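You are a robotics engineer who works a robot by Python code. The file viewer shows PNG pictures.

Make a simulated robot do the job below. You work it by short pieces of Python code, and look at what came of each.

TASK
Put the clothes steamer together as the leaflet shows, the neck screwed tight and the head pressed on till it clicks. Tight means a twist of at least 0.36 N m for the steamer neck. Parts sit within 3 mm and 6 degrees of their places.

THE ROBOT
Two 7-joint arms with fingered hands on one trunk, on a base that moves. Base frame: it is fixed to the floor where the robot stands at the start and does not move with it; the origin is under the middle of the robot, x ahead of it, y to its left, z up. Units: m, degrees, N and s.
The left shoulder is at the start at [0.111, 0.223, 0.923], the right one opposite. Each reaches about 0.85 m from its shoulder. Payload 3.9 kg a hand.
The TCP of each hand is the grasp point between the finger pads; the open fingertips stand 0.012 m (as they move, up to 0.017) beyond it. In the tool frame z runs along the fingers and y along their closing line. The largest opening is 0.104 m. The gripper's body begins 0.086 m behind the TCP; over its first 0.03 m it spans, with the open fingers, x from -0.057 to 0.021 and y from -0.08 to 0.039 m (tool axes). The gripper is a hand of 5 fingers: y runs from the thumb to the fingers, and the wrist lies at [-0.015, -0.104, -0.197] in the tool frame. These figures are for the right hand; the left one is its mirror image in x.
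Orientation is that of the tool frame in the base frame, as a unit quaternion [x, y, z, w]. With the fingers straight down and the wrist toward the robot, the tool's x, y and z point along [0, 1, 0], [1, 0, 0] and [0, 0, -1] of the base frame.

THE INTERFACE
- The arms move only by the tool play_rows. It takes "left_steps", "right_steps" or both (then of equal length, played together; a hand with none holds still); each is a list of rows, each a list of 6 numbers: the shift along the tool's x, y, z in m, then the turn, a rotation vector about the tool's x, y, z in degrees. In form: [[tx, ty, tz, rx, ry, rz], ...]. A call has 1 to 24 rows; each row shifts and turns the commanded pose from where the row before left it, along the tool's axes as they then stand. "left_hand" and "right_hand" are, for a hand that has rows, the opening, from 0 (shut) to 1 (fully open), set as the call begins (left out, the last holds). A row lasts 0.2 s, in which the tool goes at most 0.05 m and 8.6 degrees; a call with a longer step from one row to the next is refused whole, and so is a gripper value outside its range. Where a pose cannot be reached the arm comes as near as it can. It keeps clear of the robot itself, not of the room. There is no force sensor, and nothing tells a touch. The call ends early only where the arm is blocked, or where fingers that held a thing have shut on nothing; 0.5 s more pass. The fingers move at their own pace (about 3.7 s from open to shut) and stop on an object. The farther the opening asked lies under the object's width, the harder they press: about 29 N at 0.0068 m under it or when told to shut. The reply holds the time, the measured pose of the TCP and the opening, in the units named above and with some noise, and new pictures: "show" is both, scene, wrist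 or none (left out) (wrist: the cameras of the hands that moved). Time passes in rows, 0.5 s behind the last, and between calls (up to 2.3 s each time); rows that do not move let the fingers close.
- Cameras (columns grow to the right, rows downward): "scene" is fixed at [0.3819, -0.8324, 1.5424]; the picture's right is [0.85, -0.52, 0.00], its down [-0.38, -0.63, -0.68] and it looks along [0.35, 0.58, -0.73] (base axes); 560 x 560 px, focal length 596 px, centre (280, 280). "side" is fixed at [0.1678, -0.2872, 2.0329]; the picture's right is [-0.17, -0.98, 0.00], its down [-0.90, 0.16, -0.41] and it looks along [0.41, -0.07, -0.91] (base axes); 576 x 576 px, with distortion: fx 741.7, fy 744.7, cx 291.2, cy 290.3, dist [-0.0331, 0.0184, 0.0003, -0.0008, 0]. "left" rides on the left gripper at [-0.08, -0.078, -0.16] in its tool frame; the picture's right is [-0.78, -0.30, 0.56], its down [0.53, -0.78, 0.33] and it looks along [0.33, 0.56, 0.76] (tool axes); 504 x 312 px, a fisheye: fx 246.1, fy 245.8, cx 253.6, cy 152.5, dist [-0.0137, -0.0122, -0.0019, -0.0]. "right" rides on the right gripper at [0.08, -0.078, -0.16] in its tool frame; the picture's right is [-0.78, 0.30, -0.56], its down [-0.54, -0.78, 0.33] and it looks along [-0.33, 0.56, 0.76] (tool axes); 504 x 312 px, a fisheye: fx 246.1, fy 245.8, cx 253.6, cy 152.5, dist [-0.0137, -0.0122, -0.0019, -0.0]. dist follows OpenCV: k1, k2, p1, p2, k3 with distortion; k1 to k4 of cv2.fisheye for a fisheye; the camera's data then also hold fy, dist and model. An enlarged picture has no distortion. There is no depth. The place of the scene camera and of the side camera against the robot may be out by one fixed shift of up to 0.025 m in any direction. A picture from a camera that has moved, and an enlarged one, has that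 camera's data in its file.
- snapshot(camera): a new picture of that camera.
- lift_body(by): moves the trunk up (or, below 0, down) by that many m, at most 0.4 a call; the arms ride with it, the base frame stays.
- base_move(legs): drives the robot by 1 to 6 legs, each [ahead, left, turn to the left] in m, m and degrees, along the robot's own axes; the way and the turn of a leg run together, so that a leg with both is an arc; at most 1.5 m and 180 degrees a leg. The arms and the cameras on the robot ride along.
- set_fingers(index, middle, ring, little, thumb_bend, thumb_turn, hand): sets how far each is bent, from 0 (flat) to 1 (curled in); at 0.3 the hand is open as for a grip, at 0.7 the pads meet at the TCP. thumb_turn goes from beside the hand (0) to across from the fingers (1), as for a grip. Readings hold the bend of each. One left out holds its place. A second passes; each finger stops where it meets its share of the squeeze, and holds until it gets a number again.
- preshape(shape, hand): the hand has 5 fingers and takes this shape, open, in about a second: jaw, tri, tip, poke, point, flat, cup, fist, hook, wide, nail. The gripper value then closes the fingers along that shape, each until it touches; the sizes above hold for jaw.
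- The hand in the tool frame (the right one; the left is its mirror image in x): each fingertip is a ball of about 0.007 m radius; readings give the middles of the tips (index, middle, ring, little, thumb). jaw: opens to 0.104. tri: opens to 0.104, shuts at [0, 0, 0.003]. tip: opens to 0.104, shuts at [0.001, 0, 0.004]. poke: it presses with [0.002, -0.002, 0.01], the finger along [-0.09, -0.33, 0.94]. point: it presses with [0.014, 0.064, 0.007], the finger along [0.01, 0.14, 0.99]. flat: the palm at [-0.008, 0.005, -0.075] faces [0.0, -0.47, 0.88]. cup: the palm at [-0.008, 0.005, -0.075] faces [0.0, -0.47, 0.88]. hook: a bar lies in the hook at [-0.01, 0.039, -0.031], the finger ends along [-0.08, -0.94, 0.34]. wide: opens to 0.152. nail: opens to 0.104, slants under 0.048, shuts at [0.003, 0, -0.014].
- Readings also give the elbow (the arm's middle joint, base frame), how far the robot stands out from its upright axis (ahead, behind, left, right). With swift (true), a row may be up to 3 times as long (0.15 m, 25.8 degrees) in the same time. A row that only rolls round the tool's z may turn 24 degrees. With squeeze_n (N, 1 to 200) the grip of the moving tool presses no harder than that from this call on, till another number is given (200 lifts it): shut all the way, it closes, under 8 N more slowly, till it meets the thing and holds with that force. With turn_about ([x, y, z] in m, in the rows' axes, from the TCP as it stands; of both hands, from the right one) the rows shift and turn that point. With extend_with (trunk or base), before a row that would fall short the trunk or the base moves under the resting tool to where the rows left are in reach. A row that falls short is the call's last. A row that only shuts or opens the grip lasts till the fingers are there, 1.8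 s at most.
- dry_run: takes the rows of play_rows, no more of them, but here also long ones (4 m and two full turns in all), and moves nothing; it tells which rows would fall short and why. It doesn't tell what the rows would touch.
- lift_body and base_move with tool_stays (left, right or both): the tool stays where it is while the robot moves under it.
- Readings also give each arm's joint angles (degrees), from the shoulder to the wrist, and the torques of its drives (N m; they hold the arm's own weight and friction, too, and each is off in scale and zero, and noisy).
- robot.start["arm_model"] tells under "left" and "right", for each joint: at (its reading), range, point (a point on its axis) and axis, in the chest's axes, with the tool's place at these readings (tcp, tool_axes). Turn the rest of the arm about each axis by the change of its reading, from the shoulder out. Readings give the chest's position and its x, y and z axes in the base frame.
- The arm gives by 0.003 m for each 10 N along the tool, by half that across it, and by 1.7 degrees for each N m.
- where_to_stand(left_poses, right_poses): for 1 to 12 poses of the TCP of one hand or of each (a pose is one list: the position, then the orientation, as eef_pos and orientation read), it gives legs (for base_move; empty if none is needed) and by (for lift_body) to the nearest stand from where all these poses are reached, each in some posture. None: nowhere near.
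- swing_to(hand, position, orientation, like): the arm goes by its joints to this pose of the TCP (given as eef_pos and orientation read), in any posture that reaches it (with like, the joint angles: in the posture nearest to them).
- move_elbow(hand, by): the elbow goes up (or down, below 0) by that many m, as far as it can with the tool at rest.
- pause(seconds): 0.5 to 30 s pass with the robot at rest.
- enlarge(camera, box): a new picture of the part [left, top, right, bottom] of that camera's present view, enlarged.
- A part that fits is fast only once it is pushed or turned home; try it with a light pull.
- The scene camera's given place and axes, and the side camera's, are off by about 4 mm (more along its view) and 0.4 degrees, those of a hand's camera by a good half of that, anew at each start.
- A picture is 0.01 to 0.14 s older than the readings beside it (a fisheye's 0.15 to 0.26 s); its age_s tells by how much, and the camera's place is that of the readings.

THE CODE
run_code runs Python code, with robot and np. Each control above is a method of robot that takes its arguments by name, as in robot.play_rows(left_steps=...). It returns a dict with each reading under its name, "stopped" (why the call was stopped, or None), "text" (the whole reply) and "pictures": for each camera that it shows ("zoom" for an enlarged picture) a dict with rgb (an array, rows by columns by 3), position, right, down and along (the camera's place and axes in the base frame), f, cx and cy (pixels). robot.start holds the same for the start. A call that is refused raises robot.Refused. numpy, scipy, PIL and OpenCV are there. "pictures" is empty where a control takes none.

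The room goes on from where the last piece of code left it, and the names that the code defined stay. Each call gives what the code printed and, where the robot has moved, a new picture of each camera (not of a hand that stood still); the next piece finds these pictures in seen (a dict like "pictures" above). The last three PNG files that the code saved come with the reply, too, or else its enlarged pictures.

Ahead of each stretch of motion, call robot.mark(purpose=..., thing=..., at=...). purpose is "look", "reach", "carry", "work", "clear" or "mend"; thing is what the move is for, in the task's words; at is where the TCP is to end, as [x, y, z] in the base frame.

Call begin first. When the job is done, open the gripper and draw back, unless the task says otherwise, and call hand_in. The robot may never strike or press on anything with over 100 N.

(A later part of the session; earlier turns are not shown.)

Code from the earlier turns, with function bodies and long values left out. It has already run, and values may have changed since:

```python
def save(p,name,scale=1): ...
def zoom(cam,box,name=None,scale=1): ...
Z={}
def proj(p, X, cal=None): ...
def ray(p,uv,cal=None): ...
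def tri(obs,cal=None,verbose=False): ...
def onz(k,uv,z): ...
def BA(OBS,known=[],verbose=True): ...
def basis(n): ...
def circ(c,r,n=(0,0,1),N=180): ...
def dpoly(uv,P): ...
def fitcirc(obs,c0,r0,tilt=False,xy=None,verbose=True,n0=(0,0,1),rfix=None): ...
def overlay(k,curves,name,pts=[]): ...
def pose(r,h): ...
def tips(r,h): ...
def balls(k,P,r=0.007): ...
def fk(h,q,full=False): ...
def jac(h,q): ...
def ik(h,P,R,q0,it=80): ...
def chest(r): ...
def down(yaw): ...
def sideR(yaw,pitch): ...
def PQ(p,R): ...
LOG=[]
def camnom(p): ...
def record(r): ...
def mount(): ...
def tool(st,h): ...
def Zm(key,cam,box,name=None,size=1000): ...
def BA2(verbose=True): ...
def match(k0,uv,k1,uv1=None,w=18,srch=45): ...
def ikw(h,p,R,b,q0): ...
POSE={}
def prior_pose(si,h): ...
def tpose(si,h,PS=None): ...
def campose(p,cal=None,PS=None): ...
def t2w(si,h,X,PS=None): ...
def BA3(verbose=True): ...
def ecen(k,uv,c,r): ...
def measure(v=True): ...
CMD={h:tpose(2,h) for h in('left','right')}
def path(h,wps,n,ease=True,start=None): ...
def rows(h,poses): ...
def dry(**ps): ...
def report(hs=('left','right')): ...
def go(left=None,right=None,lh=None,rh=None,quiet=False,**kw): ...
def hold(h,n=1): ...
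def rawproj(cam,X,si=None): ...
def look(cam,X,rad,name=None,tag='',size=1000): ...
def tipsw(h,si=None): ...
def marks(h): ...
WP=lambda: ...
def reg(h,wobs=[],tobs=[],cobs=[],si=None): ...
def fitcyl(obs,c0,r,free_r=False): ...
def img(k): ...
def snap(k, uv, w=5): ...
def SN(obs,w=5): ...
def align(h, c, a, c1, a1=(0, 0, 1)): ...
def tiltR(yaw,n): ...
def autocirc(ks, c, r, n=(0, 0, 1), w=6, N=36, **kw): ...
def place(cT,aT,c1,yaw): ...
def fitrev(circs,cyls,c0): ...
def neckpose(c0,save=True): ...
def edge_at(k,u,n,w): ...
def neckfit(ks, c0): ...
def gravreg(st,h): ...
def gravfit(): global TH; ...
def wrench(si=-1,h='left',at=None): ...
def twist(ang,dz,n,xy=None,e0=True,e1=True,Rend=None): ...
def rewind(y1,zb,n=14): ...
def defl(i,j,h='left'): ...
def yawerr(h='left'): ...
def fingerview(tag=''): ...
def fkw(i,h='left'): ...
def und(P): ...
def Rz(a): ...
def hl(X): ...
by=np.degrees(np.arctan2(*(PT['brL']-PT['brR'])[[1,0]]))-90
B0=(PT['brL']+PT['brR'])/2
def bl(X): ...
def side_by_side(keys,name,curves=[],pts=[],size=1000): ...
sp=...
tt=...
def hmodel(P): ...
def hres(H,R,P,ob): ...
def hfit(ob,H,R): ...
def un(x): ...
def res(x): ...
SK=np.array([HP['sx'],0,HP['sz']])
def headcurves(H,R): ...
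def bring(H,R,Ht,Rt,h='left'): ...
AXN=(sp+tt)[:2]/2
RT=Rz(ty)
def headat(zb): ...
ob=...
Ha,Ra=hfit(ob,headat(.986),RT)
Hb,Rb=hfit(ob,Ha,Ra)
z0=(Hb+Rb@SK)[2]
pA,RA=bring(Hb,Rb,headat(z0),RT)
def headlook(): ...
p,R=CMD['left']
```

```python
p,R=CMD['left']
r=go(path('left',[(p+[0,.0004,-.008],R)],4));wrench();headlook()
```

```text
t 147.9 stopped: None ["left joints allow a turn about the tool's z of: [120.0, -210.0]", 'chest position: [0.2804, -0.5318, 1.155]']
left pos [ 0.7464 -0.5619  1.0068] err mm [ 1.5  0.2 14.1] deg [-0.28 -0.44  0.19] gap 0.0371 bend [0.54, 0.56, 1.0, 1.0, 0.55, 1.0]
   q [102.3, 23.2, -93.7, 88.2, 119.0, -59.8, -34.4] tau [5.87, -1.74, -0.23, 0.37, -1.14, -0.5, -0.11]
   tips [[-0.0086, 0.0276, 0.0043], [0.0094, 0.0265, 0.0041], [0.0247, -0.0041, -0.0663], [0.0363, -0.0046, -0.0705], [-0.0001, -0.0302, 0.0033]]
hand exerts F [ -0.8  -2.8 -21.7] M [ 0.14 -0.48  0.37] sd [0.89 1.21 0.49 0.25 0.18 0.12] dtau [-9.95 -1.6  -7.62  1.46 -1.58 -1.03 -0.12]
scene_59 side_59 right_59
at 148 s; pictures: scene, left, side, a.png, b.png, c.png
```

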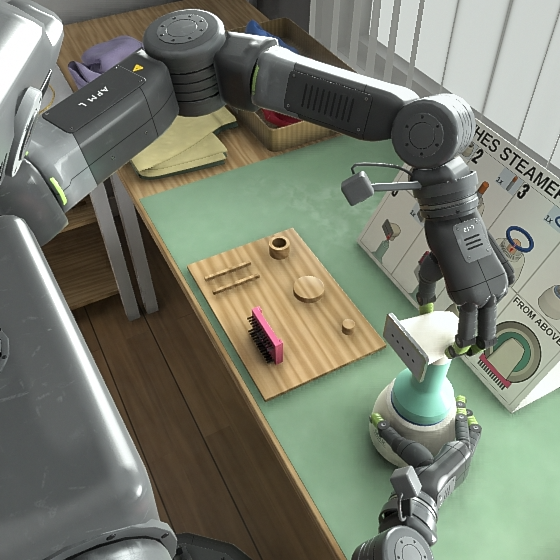

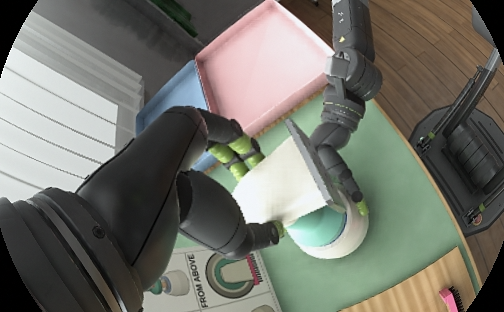

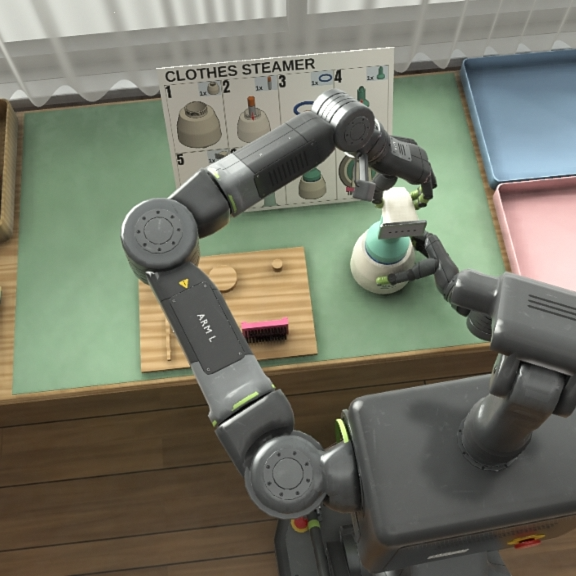

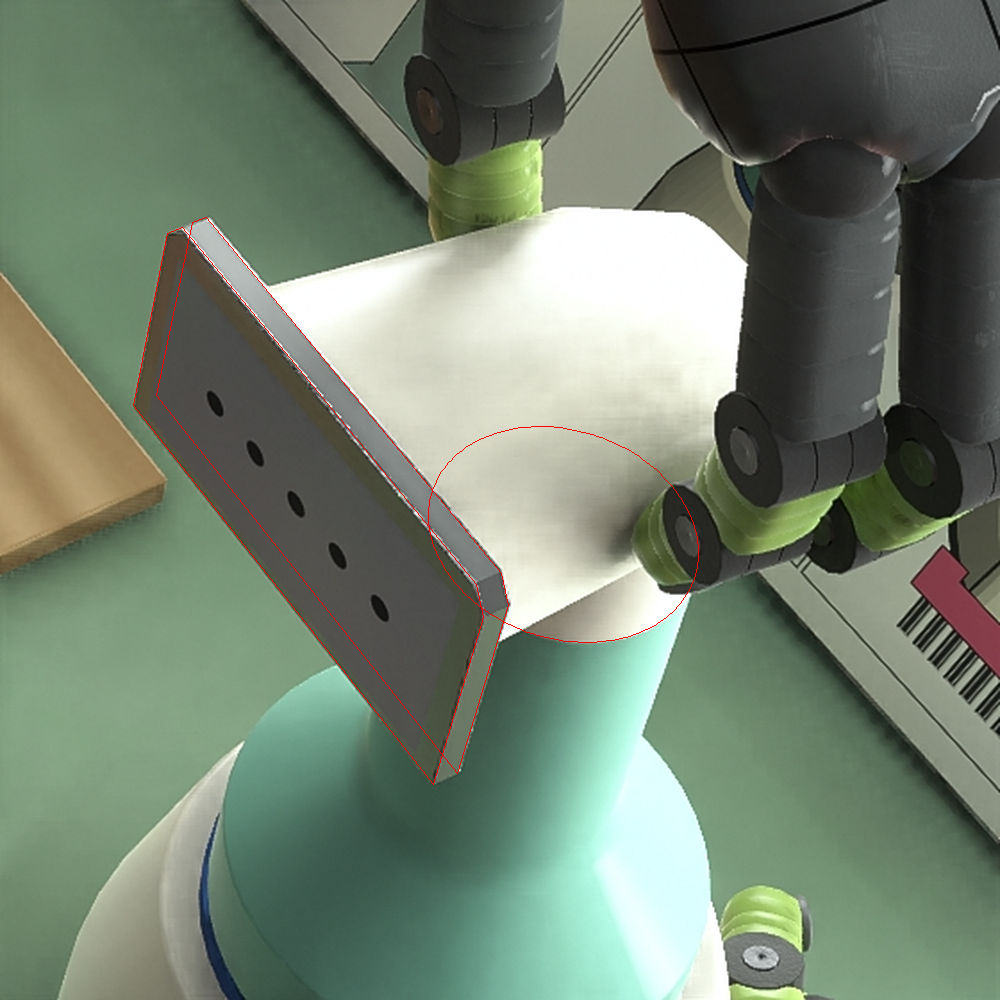

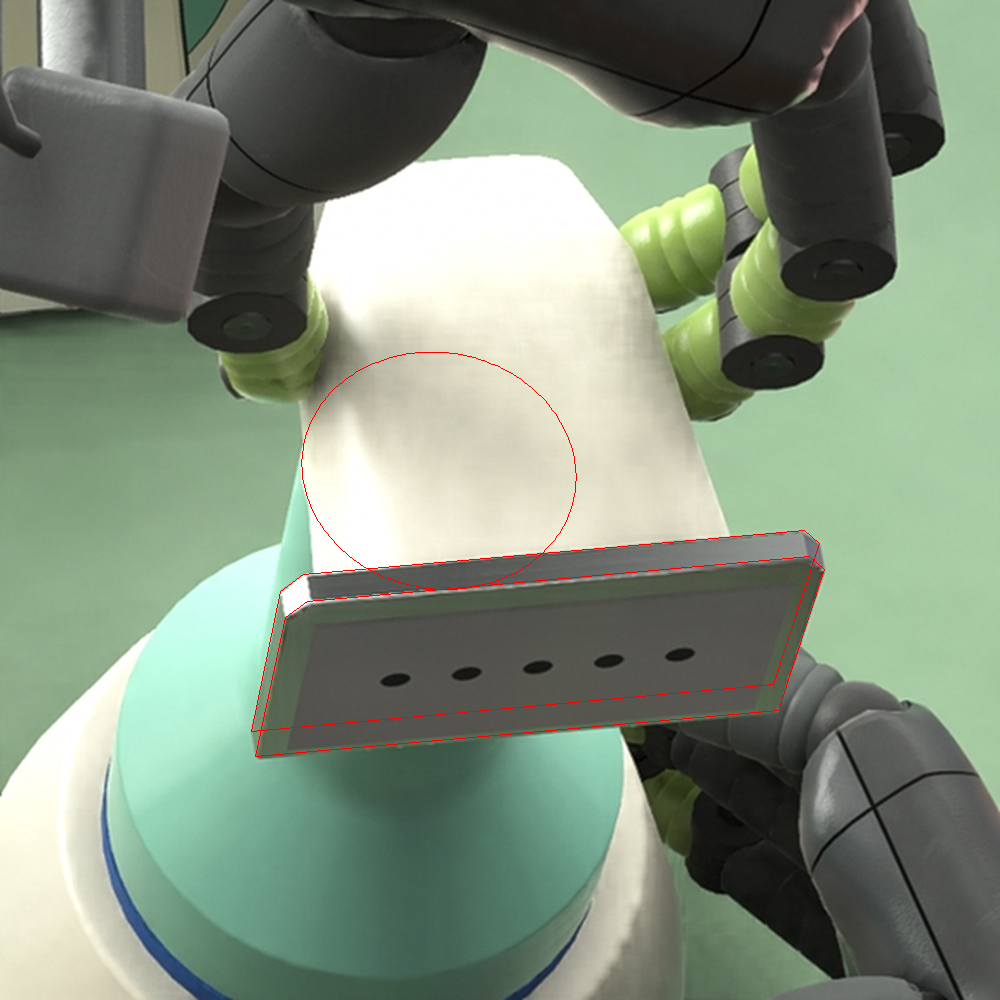

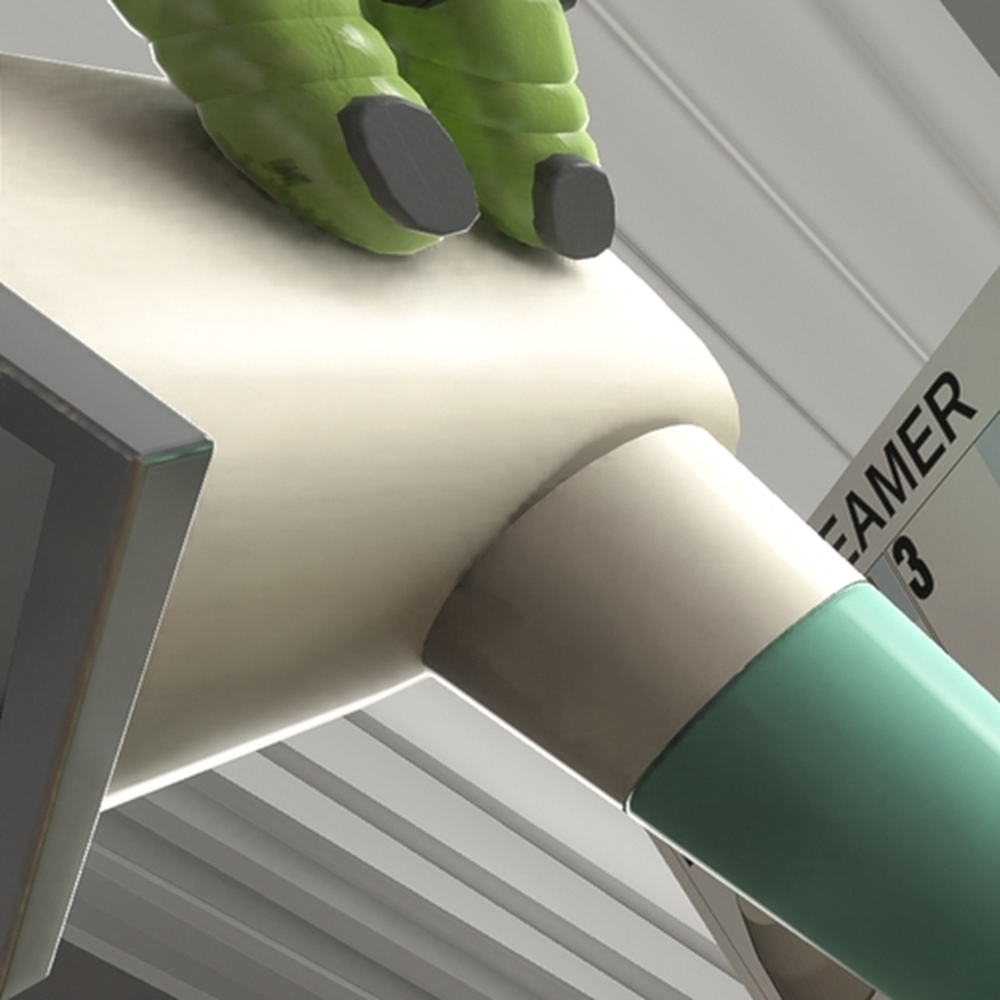

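```python
p,R=CMD['left'];pt=p+[0,0,.0165]
robot.mark(purpose='work',thing='steamer head',at=[float(x) for x in pt])
r=go(path('left',[(pt,R)],5),None)
wrench();headlook()
```

```text
t 149.1 stopped: None ["left joints allow a turn about the tool's z of: [110.0, -210.0]", 'chest position: [0.2839, -0.5326, 1.1559]']
left pos [ 0.7468 -0.5613  1.0085] err mm [ 1.9  0.8 -0.8] deg [0.29 0.18 0.09] gap 0.0366 bend [0.54, 0.56, 1.0, 1.0, 0.55, 1.0]
   q [102.4, 23.0, -93.3, 88.0, 119.1, -60.9, -34.1] tau [18.66, 1.4, 9.46, -1.53, 0.82, 0.49, 0.06]
   tips [[-0.0086, 0.0276, 0.0043], [0.0097, 0.026, 0.0035], [0.0247, -0.0041, -0.0663], [0.0363, -0.0046, -0.0705], [0.0001, -0.0292, 0.0026]]
hand exerts F [-0.7  3.2  6.6] M [-0.16  0.    0.  ] sd [0.89 1.21 0.49 0.25 0.18 0.12] dtau [ 2.84  1.52  2.08 -0.44  0.37 -0.03  0.05]
scene_60 side_60 right_60
at 149 s; pictures: scene, side, a.png, b.png, c.png
```

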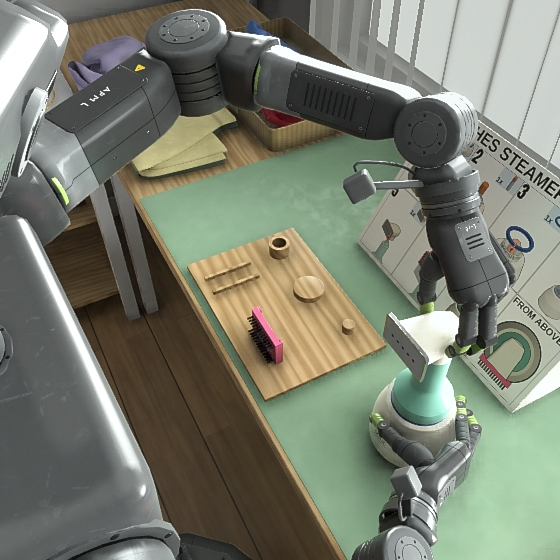

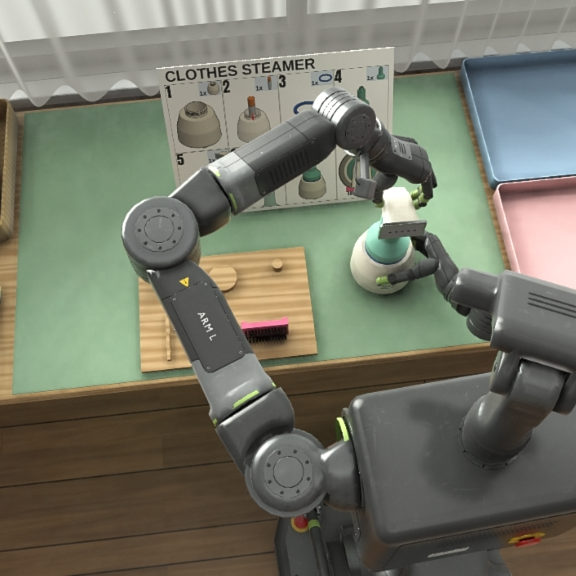

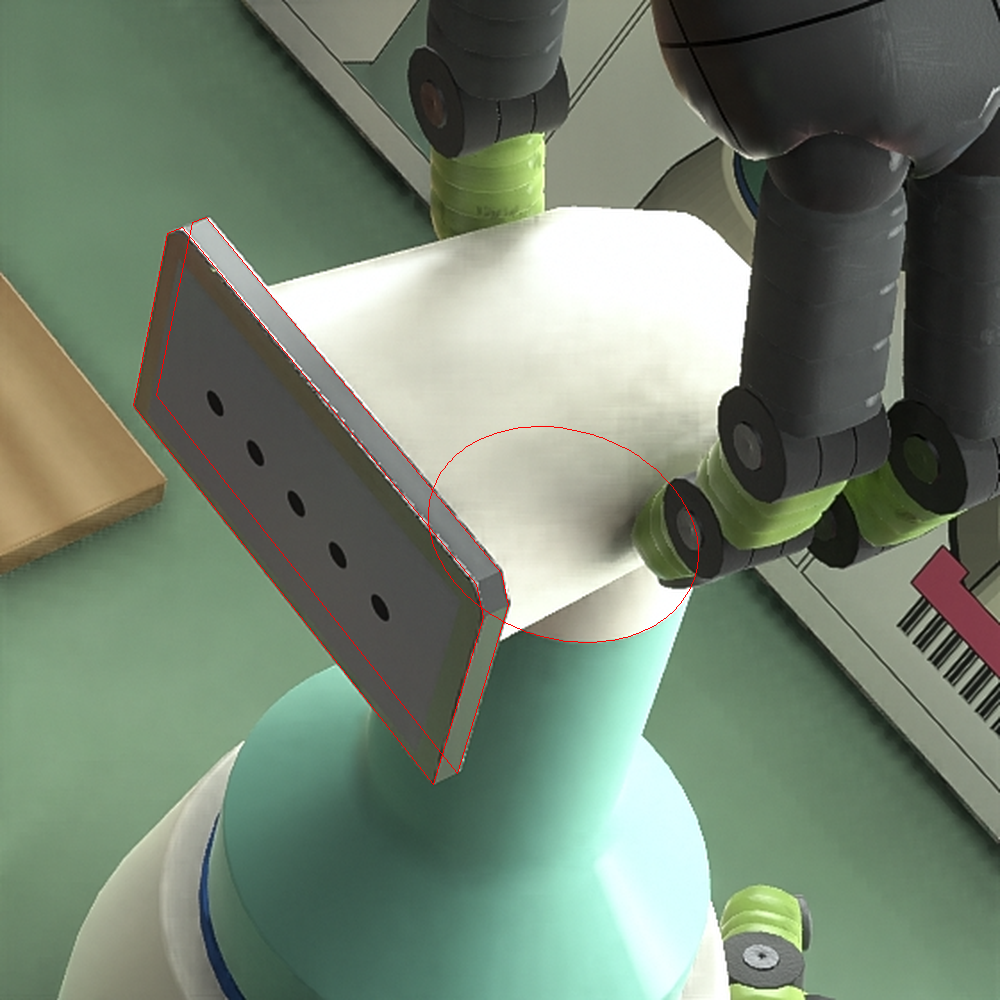

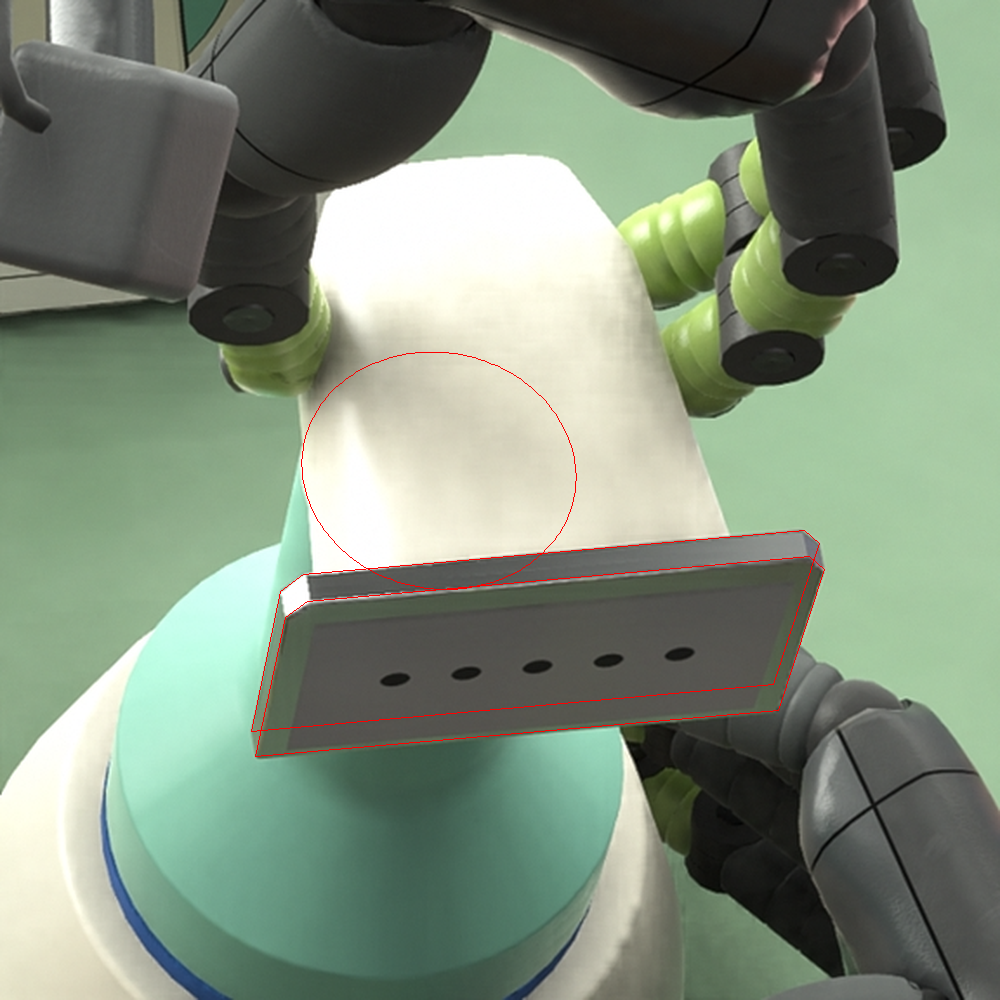

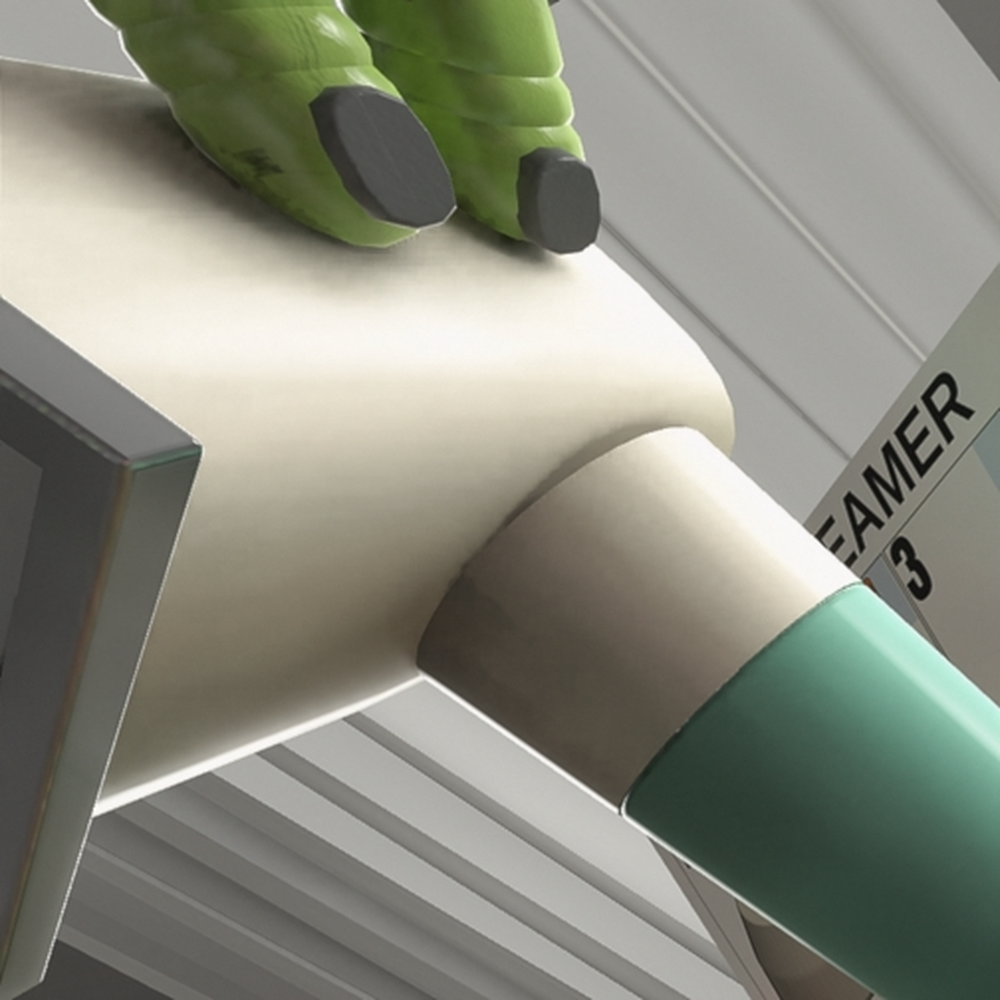

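```python
def brushcurves(B,R):
    def rect(x0,x1,y0,y1,z): return np.array([[x0,y0,z],[x1,y0,z],[x1,y1,z],[x0,y1,z],[x0,y0,z]])
    L=.0413;T=.0129
    cs=[rect(0,T,-L,L,0),rect(0,T,-L,L,-.05)]+[np.array([[x,y,0],[x,y,-.05]]) for x in(0,T) for y in(-L,L)]
    return [B+c@R.T for c in cs]
cv=brushcurves(B0,Rz(by))
k=look('scene',B0-[0,0,.025],.06);overlay(k,cv,'a.png')
k=look('side',B0-[0,0,.025],.06);overlay(k,cv,'b.png')
k=look('left',headat(.961),.06,'c.png')
print([k for k in Z.keys()])
```

```text
scene_60 side_60 left_60 ['side_tank', 'side_ring', 'scene_ring', 'side_head', 'scene_brush', 'scene_head', 'left_a', 'right_a', 'right_b', 'left_b', 'left_c', 'left_d', 'side_neck', 'scene_neck', 'right_c', 'side_b', 'scene_b', 'scene_tank', 'side_in', 'side_l3', 'scene_l3', 'scene_lh', 'scene_rh', 'left_f', 'side_lh', 'scene0', 'side0', 'right0', 'right1', 'side_rh', 'side_rh1', 'side_lh1', 'scene_rh1', 'scene_lh1', 'left_t2', 'scene_lh2', 'left_n2', 'right_t2', 'left_l2', 'scene_l2', 'scene_5', 'left_5', 'right_5', 'scene_6', 'side_6', 'scene_7', 'scene_7t', 'side_7', 'scene_8', 'side_8', 'right_8', 'left_8', 'scene_9', 'left_9', 'right_9', 'left_10', 'scene_11', 'left_11', 'scene_12', 'left_12', 'side_12', 'scene_12t', 'right_12', 'scene_14', 'left_14', 'scene_15', 'left_15', 'scene_16', 'left_16', 'right_16', 'side_16', 'scene_17', 'left_17', 'right_17', 'scene_19', 'side_19', 'right_19', 'scene_20', 'left_20', 'side_20', 'scene_20t', 'right_20', 'scene_21', 'left_21', 'scene_22', 'left_22', 'right_22', 'side_22', 'scene_23n', 'side_23n', 'right_23n', 'scene_24n', 'side_24n', 'right_24n', 'scene_25n', 'side_25n', 'right_25n', 'scene_27n', 'side_27n', 'right_27n', 'left_27', 'scene_29n', 'side_29n', 'right_29n', 'scene_33n', 'side_33n', 'right_33n', 'scene_37n', 'side_37n',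 'right_37n', 'scene_41n', 'side_41n', 'right_41n', 'scene_42n', 'side_42n', 'right_42n', 'side_44t', 'scene_44t', 'right_46', 'left_46', 'side_49t', 'left_49', 'left_49f', 'left_50f', 'right_50', 'left_51f', 'side_51t', 'left_far0', 'left_far0b', 'side_52t', 'left_52h', 'right_52h', 'scene_b2', 'right_52b', 'left_b2', 'scene_53', 'left_53', 'right_53', 'scene_53s', 'side_53s', 'right_53s', 'scene_53t', 'side_53t', 'left_54', 'scene_55', 'left_55', 'right_55', 'scene_56', 'side_56', 'right_56', 'left_56', 'scene_57', 'side_57', 'right_57', 'scene_58', 'side_58', 'right_58', 'scene_59', 'side_59', 'right_59', 'scene_60', 'side_60', 'right_60', 'left_60']
at 149 s; pictures: a.png, b.png, c.png
```

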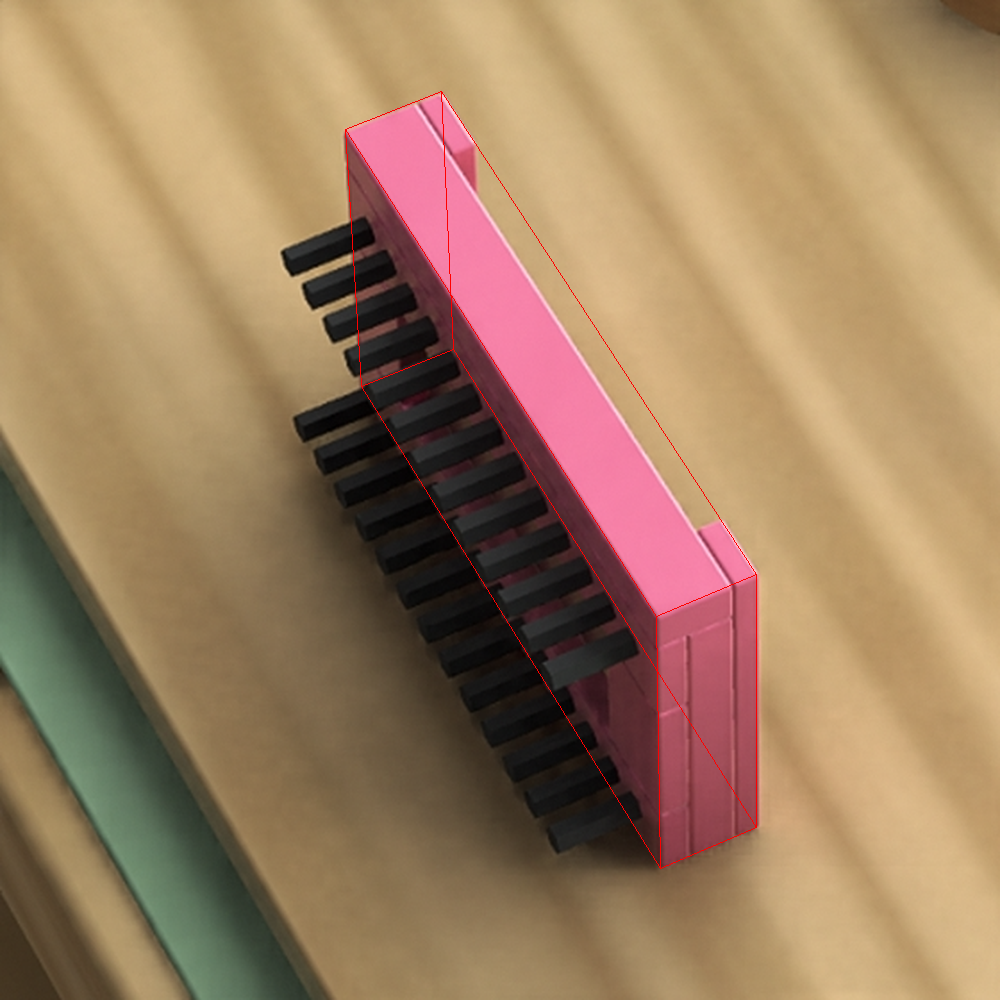

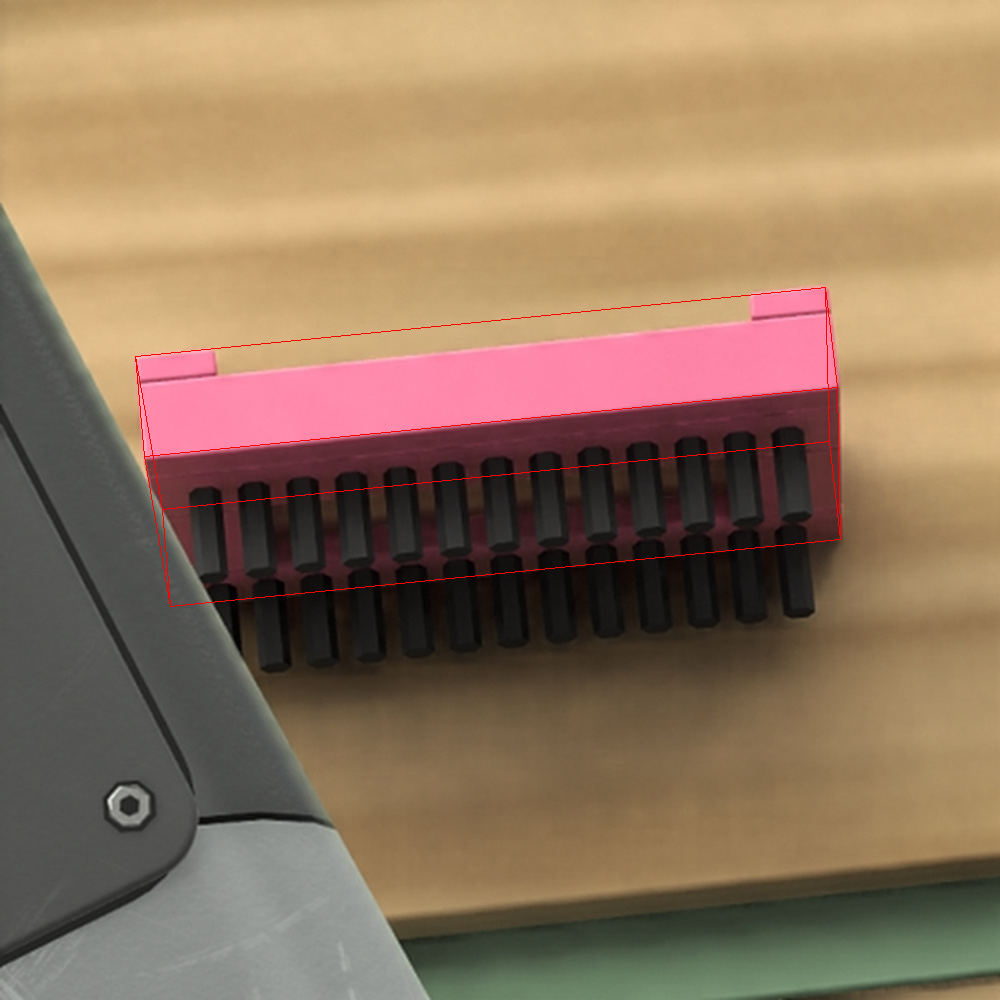

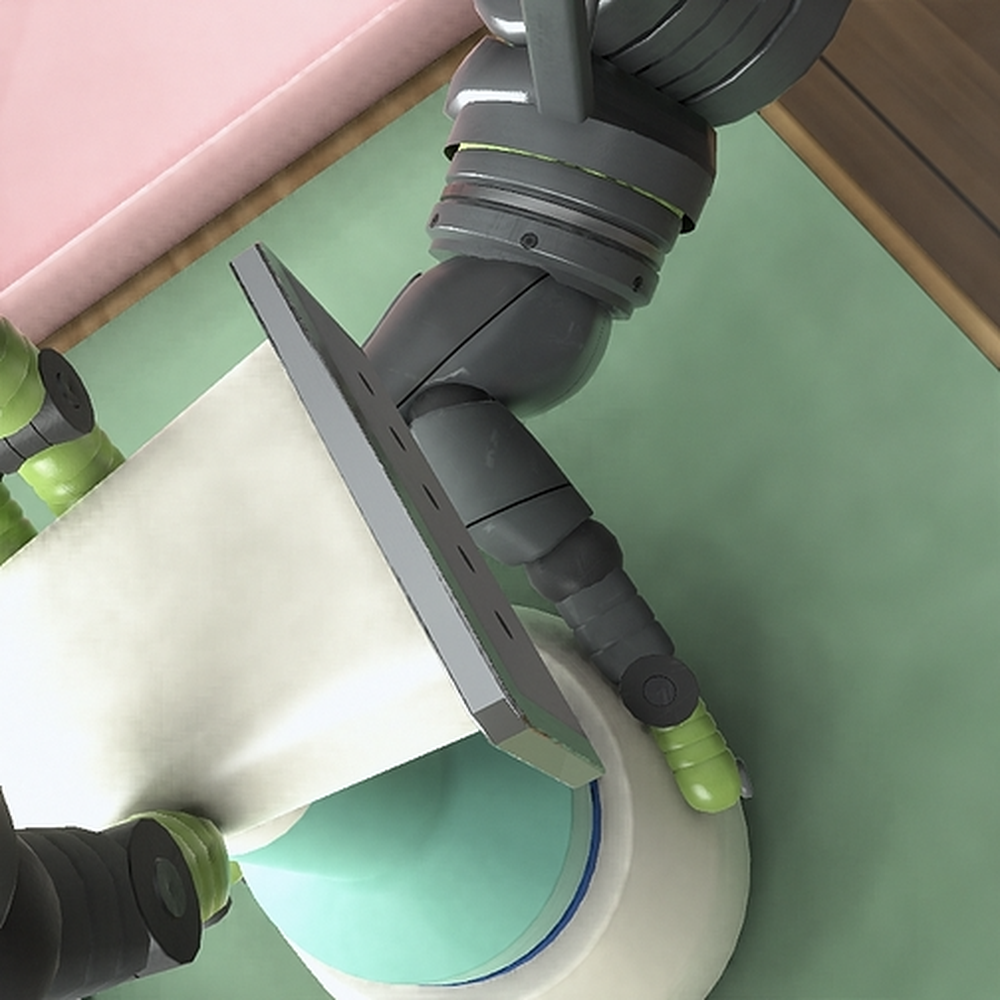

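```python
RB=down(by-90)
GB=B0+Rz(by)@[.006,0,-.0065]   # TCP at grasp
bias=np.array([.0015,.0012,.0008])
p,R=CMD['left'];pn=p-[0,0,.0035]
pre=GB+[0,0,.034]-bias
P1=[(pn,R)]*4
P2=path('left',[(pn+[-.001,.001,.036],R),([.728,-.52,1.058],RB),([.69,-.42,1.048],RB),([.655,-.338,.935],RB),(pre,RB)],17,start=(pn,R))
PLb=P1+P2
Hh=headat(.961)
for q,Q in PLb:
    T=q+np.array([[-.009,.059,.004],[.009,.059,.004],[0,-.06,.002]])@Q.T
    l=(T-Hh)@RT
    lo=np.array([0,-.037,-.25]);hi=np.array([.085,.037,.023])
    d=np.linalg.norm(np.maximum(0,np.maximum(lo-l,l-hi)),axis=1)-.007
    print(np.round(q,3),np.round(1000*d))
dry(left=PLb)
dry(left=[(pn+[0,0,.05],R),(np.array([.69,-.42,1.048]),RB),(pre,RB),(GB,RB),(GB+[0,0,.1],RB),(np.array([.68,-.45,1.09]),RB),(np.array([.696,-.557,1.09]),RB),(np.array([.696,-.557,1.01]),RB)])
print([ (j['range']) for j in robot.start['arm_model']['left']['joints']] if 'joints' in robot.start['arm_model']['left'] else robot.start['arm_model']['left'].keys())
```

```text
[ 0.745 -0.562  1.006] [16. 16. 15.]
[ 0.745 -0.562  1.006] [16. 16. 15.]
[ 0.745 -0.562  1.006] [16. 16. 15.]
[ 0.745 -0.562  1.006] [16. 16. 15.]
[ 0.745 -0.562  1.012] [16. 16. 15.]
[ 0.745 -0.562  1.029] [16. 16. 15.]
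[ 0.743 -0.559  1.046] [19. 18. 25.]
[ 0.73  -0.526  1.058] [21. 21. 57.]
[ 0.718 -0.495  1.057] [21. 21. 85.]
[ 0.706 -0.461  1.054] [ 18.  18. 115.]
[ 0.694 -0.431  1.05 ] [ 33.  30. 144.]
[ 0.684 -0.406  1.042] [ 55.  49. 168.]
[ 0.675 -0.383  1.021] [ 79.  72. 191.]
[ 0.666 -0.362  0.991] [101.  94. 212.]
[ 0.659 -0.346  0.958] [119. 112. 229.]
[ 0.654 -0.336  0.927] [130. 123. 240.]
[ 0.651 -0.329  0.899] [138. 131. 247.]
[ 0.649 -0.325  0.876] [142. 135. 252.]
[ 0.648 -0.323  0.859] [144. 137. 254.]
[ 0.648 -0.322  0.849] [145. 138. 254.]
[ 0.648 -0.322  0.846] [145. 138. 255.]
left_steps 21 max step 0.0376 1.46
every row is in reach
left fingertips at the last pose, as now bent (base frame): [[0.639, -0.349, 0.843], [0.658, -0.348, 0.843], [0.675, -0.319, 0.913], [0.687, -0.319, 0.918], [0.652, -0.292, 0.844]]
left_steps 8 max step 0.2287 2.11
every row is in reach
left fingertips at the last pose, as now bent (base frame): [[0.687, -0.583, 1.008], [0.706, -0.582, 1.008], [0.723, -0.553, 1.078], [0.735, -0.553, 1.083], [0.7, -0.527, 1.009]]
dict_keys(['at', 'range', 'point', 'axis', 'slides', 'tcp', 'tool_axes'])
at 149 s; pictures: scene, side
```

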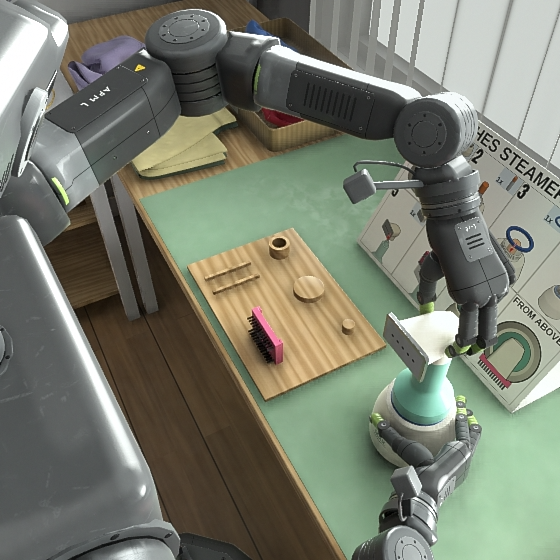

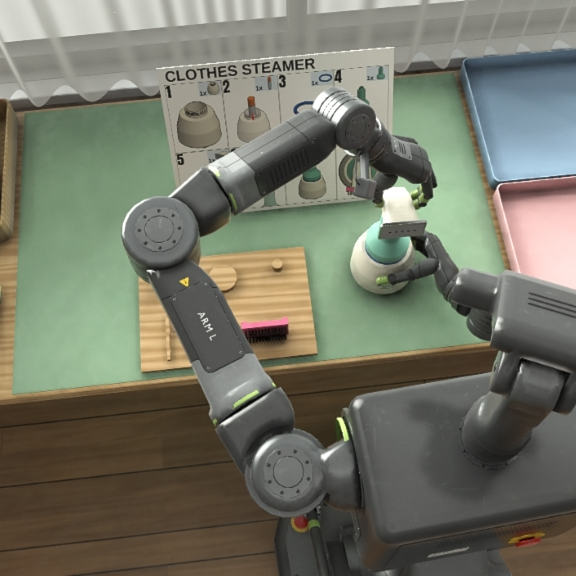

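```python
robot.mark(purpose='clear',thing='steamer head',at=[float(x) for x in pn])
r=go([(pn,R)]*2,None,lh=1.0,quiet=True);print(LOG[-1]['left_finger_gap'],r['time_s'])
assert LOG[-1]['left_finger_gap']>0.052
robot.mark(purpose='reach',thing='brush',at=[float(x) for x in GB])
r=go(P2,None,lh=1.0)
r=robot.preshape(shape='tip',hand='left');record(r);report(['left'])
cv=brushcurves(B0,Rz(by))
k1=look('scene',B0+[0,0,.025],.085);overlay(k1,cv+balls(k1,tipsw('left')),'a.png',marks('left'))
k2=look('side',B0+[0,0,.025],.085);overlay(k2,cv+balls(k2,tipsw('left')),'b.png',marks('left'))
k3=look('left',B0+[0,0,.01],.08);overlay(k3,cv+balls(k3,tipsw('left')),'c.png',WP())
```

```text
0.0469 150.0
Traceback (most recent call last):
  File "code82", line 3, in <module>
    assert LOG[-1]['left_finger_gap']>0.052
           ^^^^^^^^^^^^^^^^^^^^^^^^^^^^^^^^
AssertionError
at 150 s; pictures: scene, left, side
```

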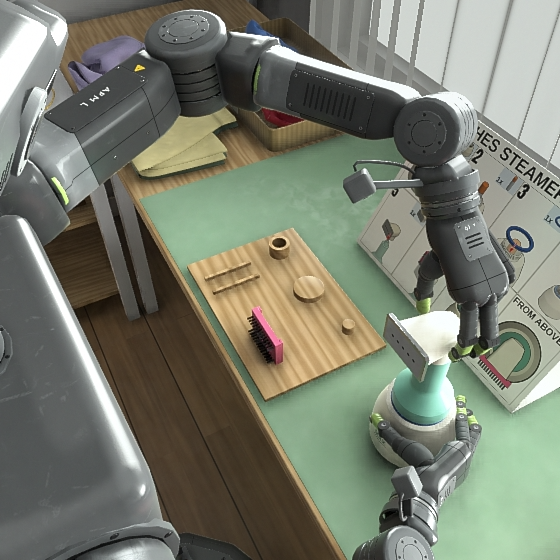

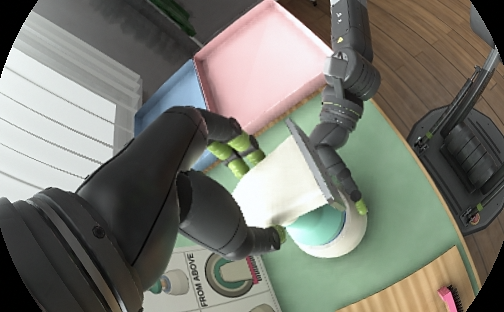

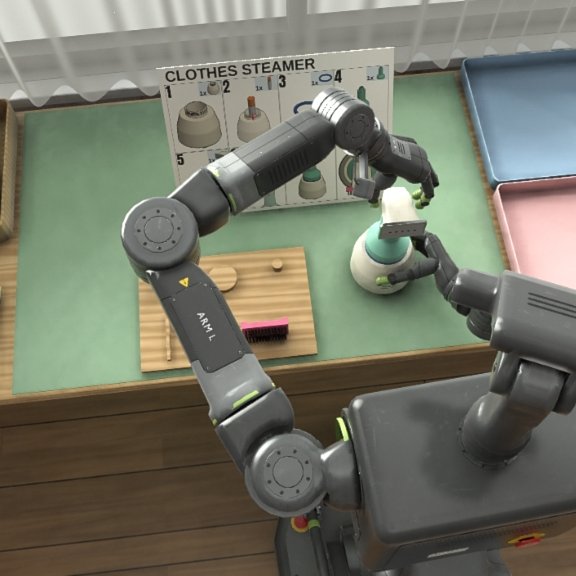

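```python
robot.mark(purpose='reach',thing='brush',at=[float(x) for x in GB])
r=go(P2,None,lh=1.0)
if not r['stopped']:
    r=robot.preshape(shape='tip',hand='left');record(r);report(['left'])
cv=brushcurves(B0,Rz(by))
k1=look('scene',B0+[0,0,.025],.085);overlay(k1,cv+balls(k1,tipsw('left')),'a.png',marks('left'))
k2=look('side',B0+[0,0,.025],.085);overlay(k2,cv+balls(k2,tipsw('left')),'b.png',marks('left'))
k3=look('left',B0+[0,0,.01],.08);overlay(k3,cv+balls(k3,tipsw('left')),'c.png',WP())
```

```text
t 154.7 stopped: None ["left joints allow a turn about the tool's z of: [160.0, -170.0]", 'chest position: [0.282, -0.5312, 1.1536]']
left pos [ 0.6503 -0.3213  0.8469] err mm [2.2 0.7 1.3] deg [-0.05  0.11  0.12] gap 0.102 bend [0.3, 0.3, 0.95, 0.96, 0.3, 0.97]
   q [85.3, 67.2, -101.1, 114.2, 112.5, -51.5, -60.6] tau [9.55, 0.88, 6.79, 0.42, 0.66, 0.39, 0.01]
   tips [[-0.0092, 0.059, 0.0033], [0.0089, 0.0587, 0.0042], [0.0255, -0.0072, -0.0556], [0.0363, -0.0078, -0.0617], [-0.0002, -0.0597, 0.0019]]
left pos [ 0.6504 -0.3214  0.8466] err mm [2.2 0.6 0.9] deg [-0.07  0.13  0.12] gap 0.1029 bend [0.3, 0.9, 0.95, 0.96, 0.3, 0.97]
   q [85.3, 67.2, -101.1, 114.1, 112.5, -51.5, -60.6] tau [9.62, 1.0, 6.75, 0.74, 0.61, 0.37, 0.02]
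   tips [[-0.0004, 0.0588, 0.0031], [0.0088, -0.0032, -0.0419], [0.0255, -0.0072, -0.0556], [0.0363, -0.0078, -0.0617], [-0.0002, -0.0597, 0.0019]]
scene_63 side_63 left_63
at 156 s; pictures: scene, left, side, a.png, b.png, c.png
```

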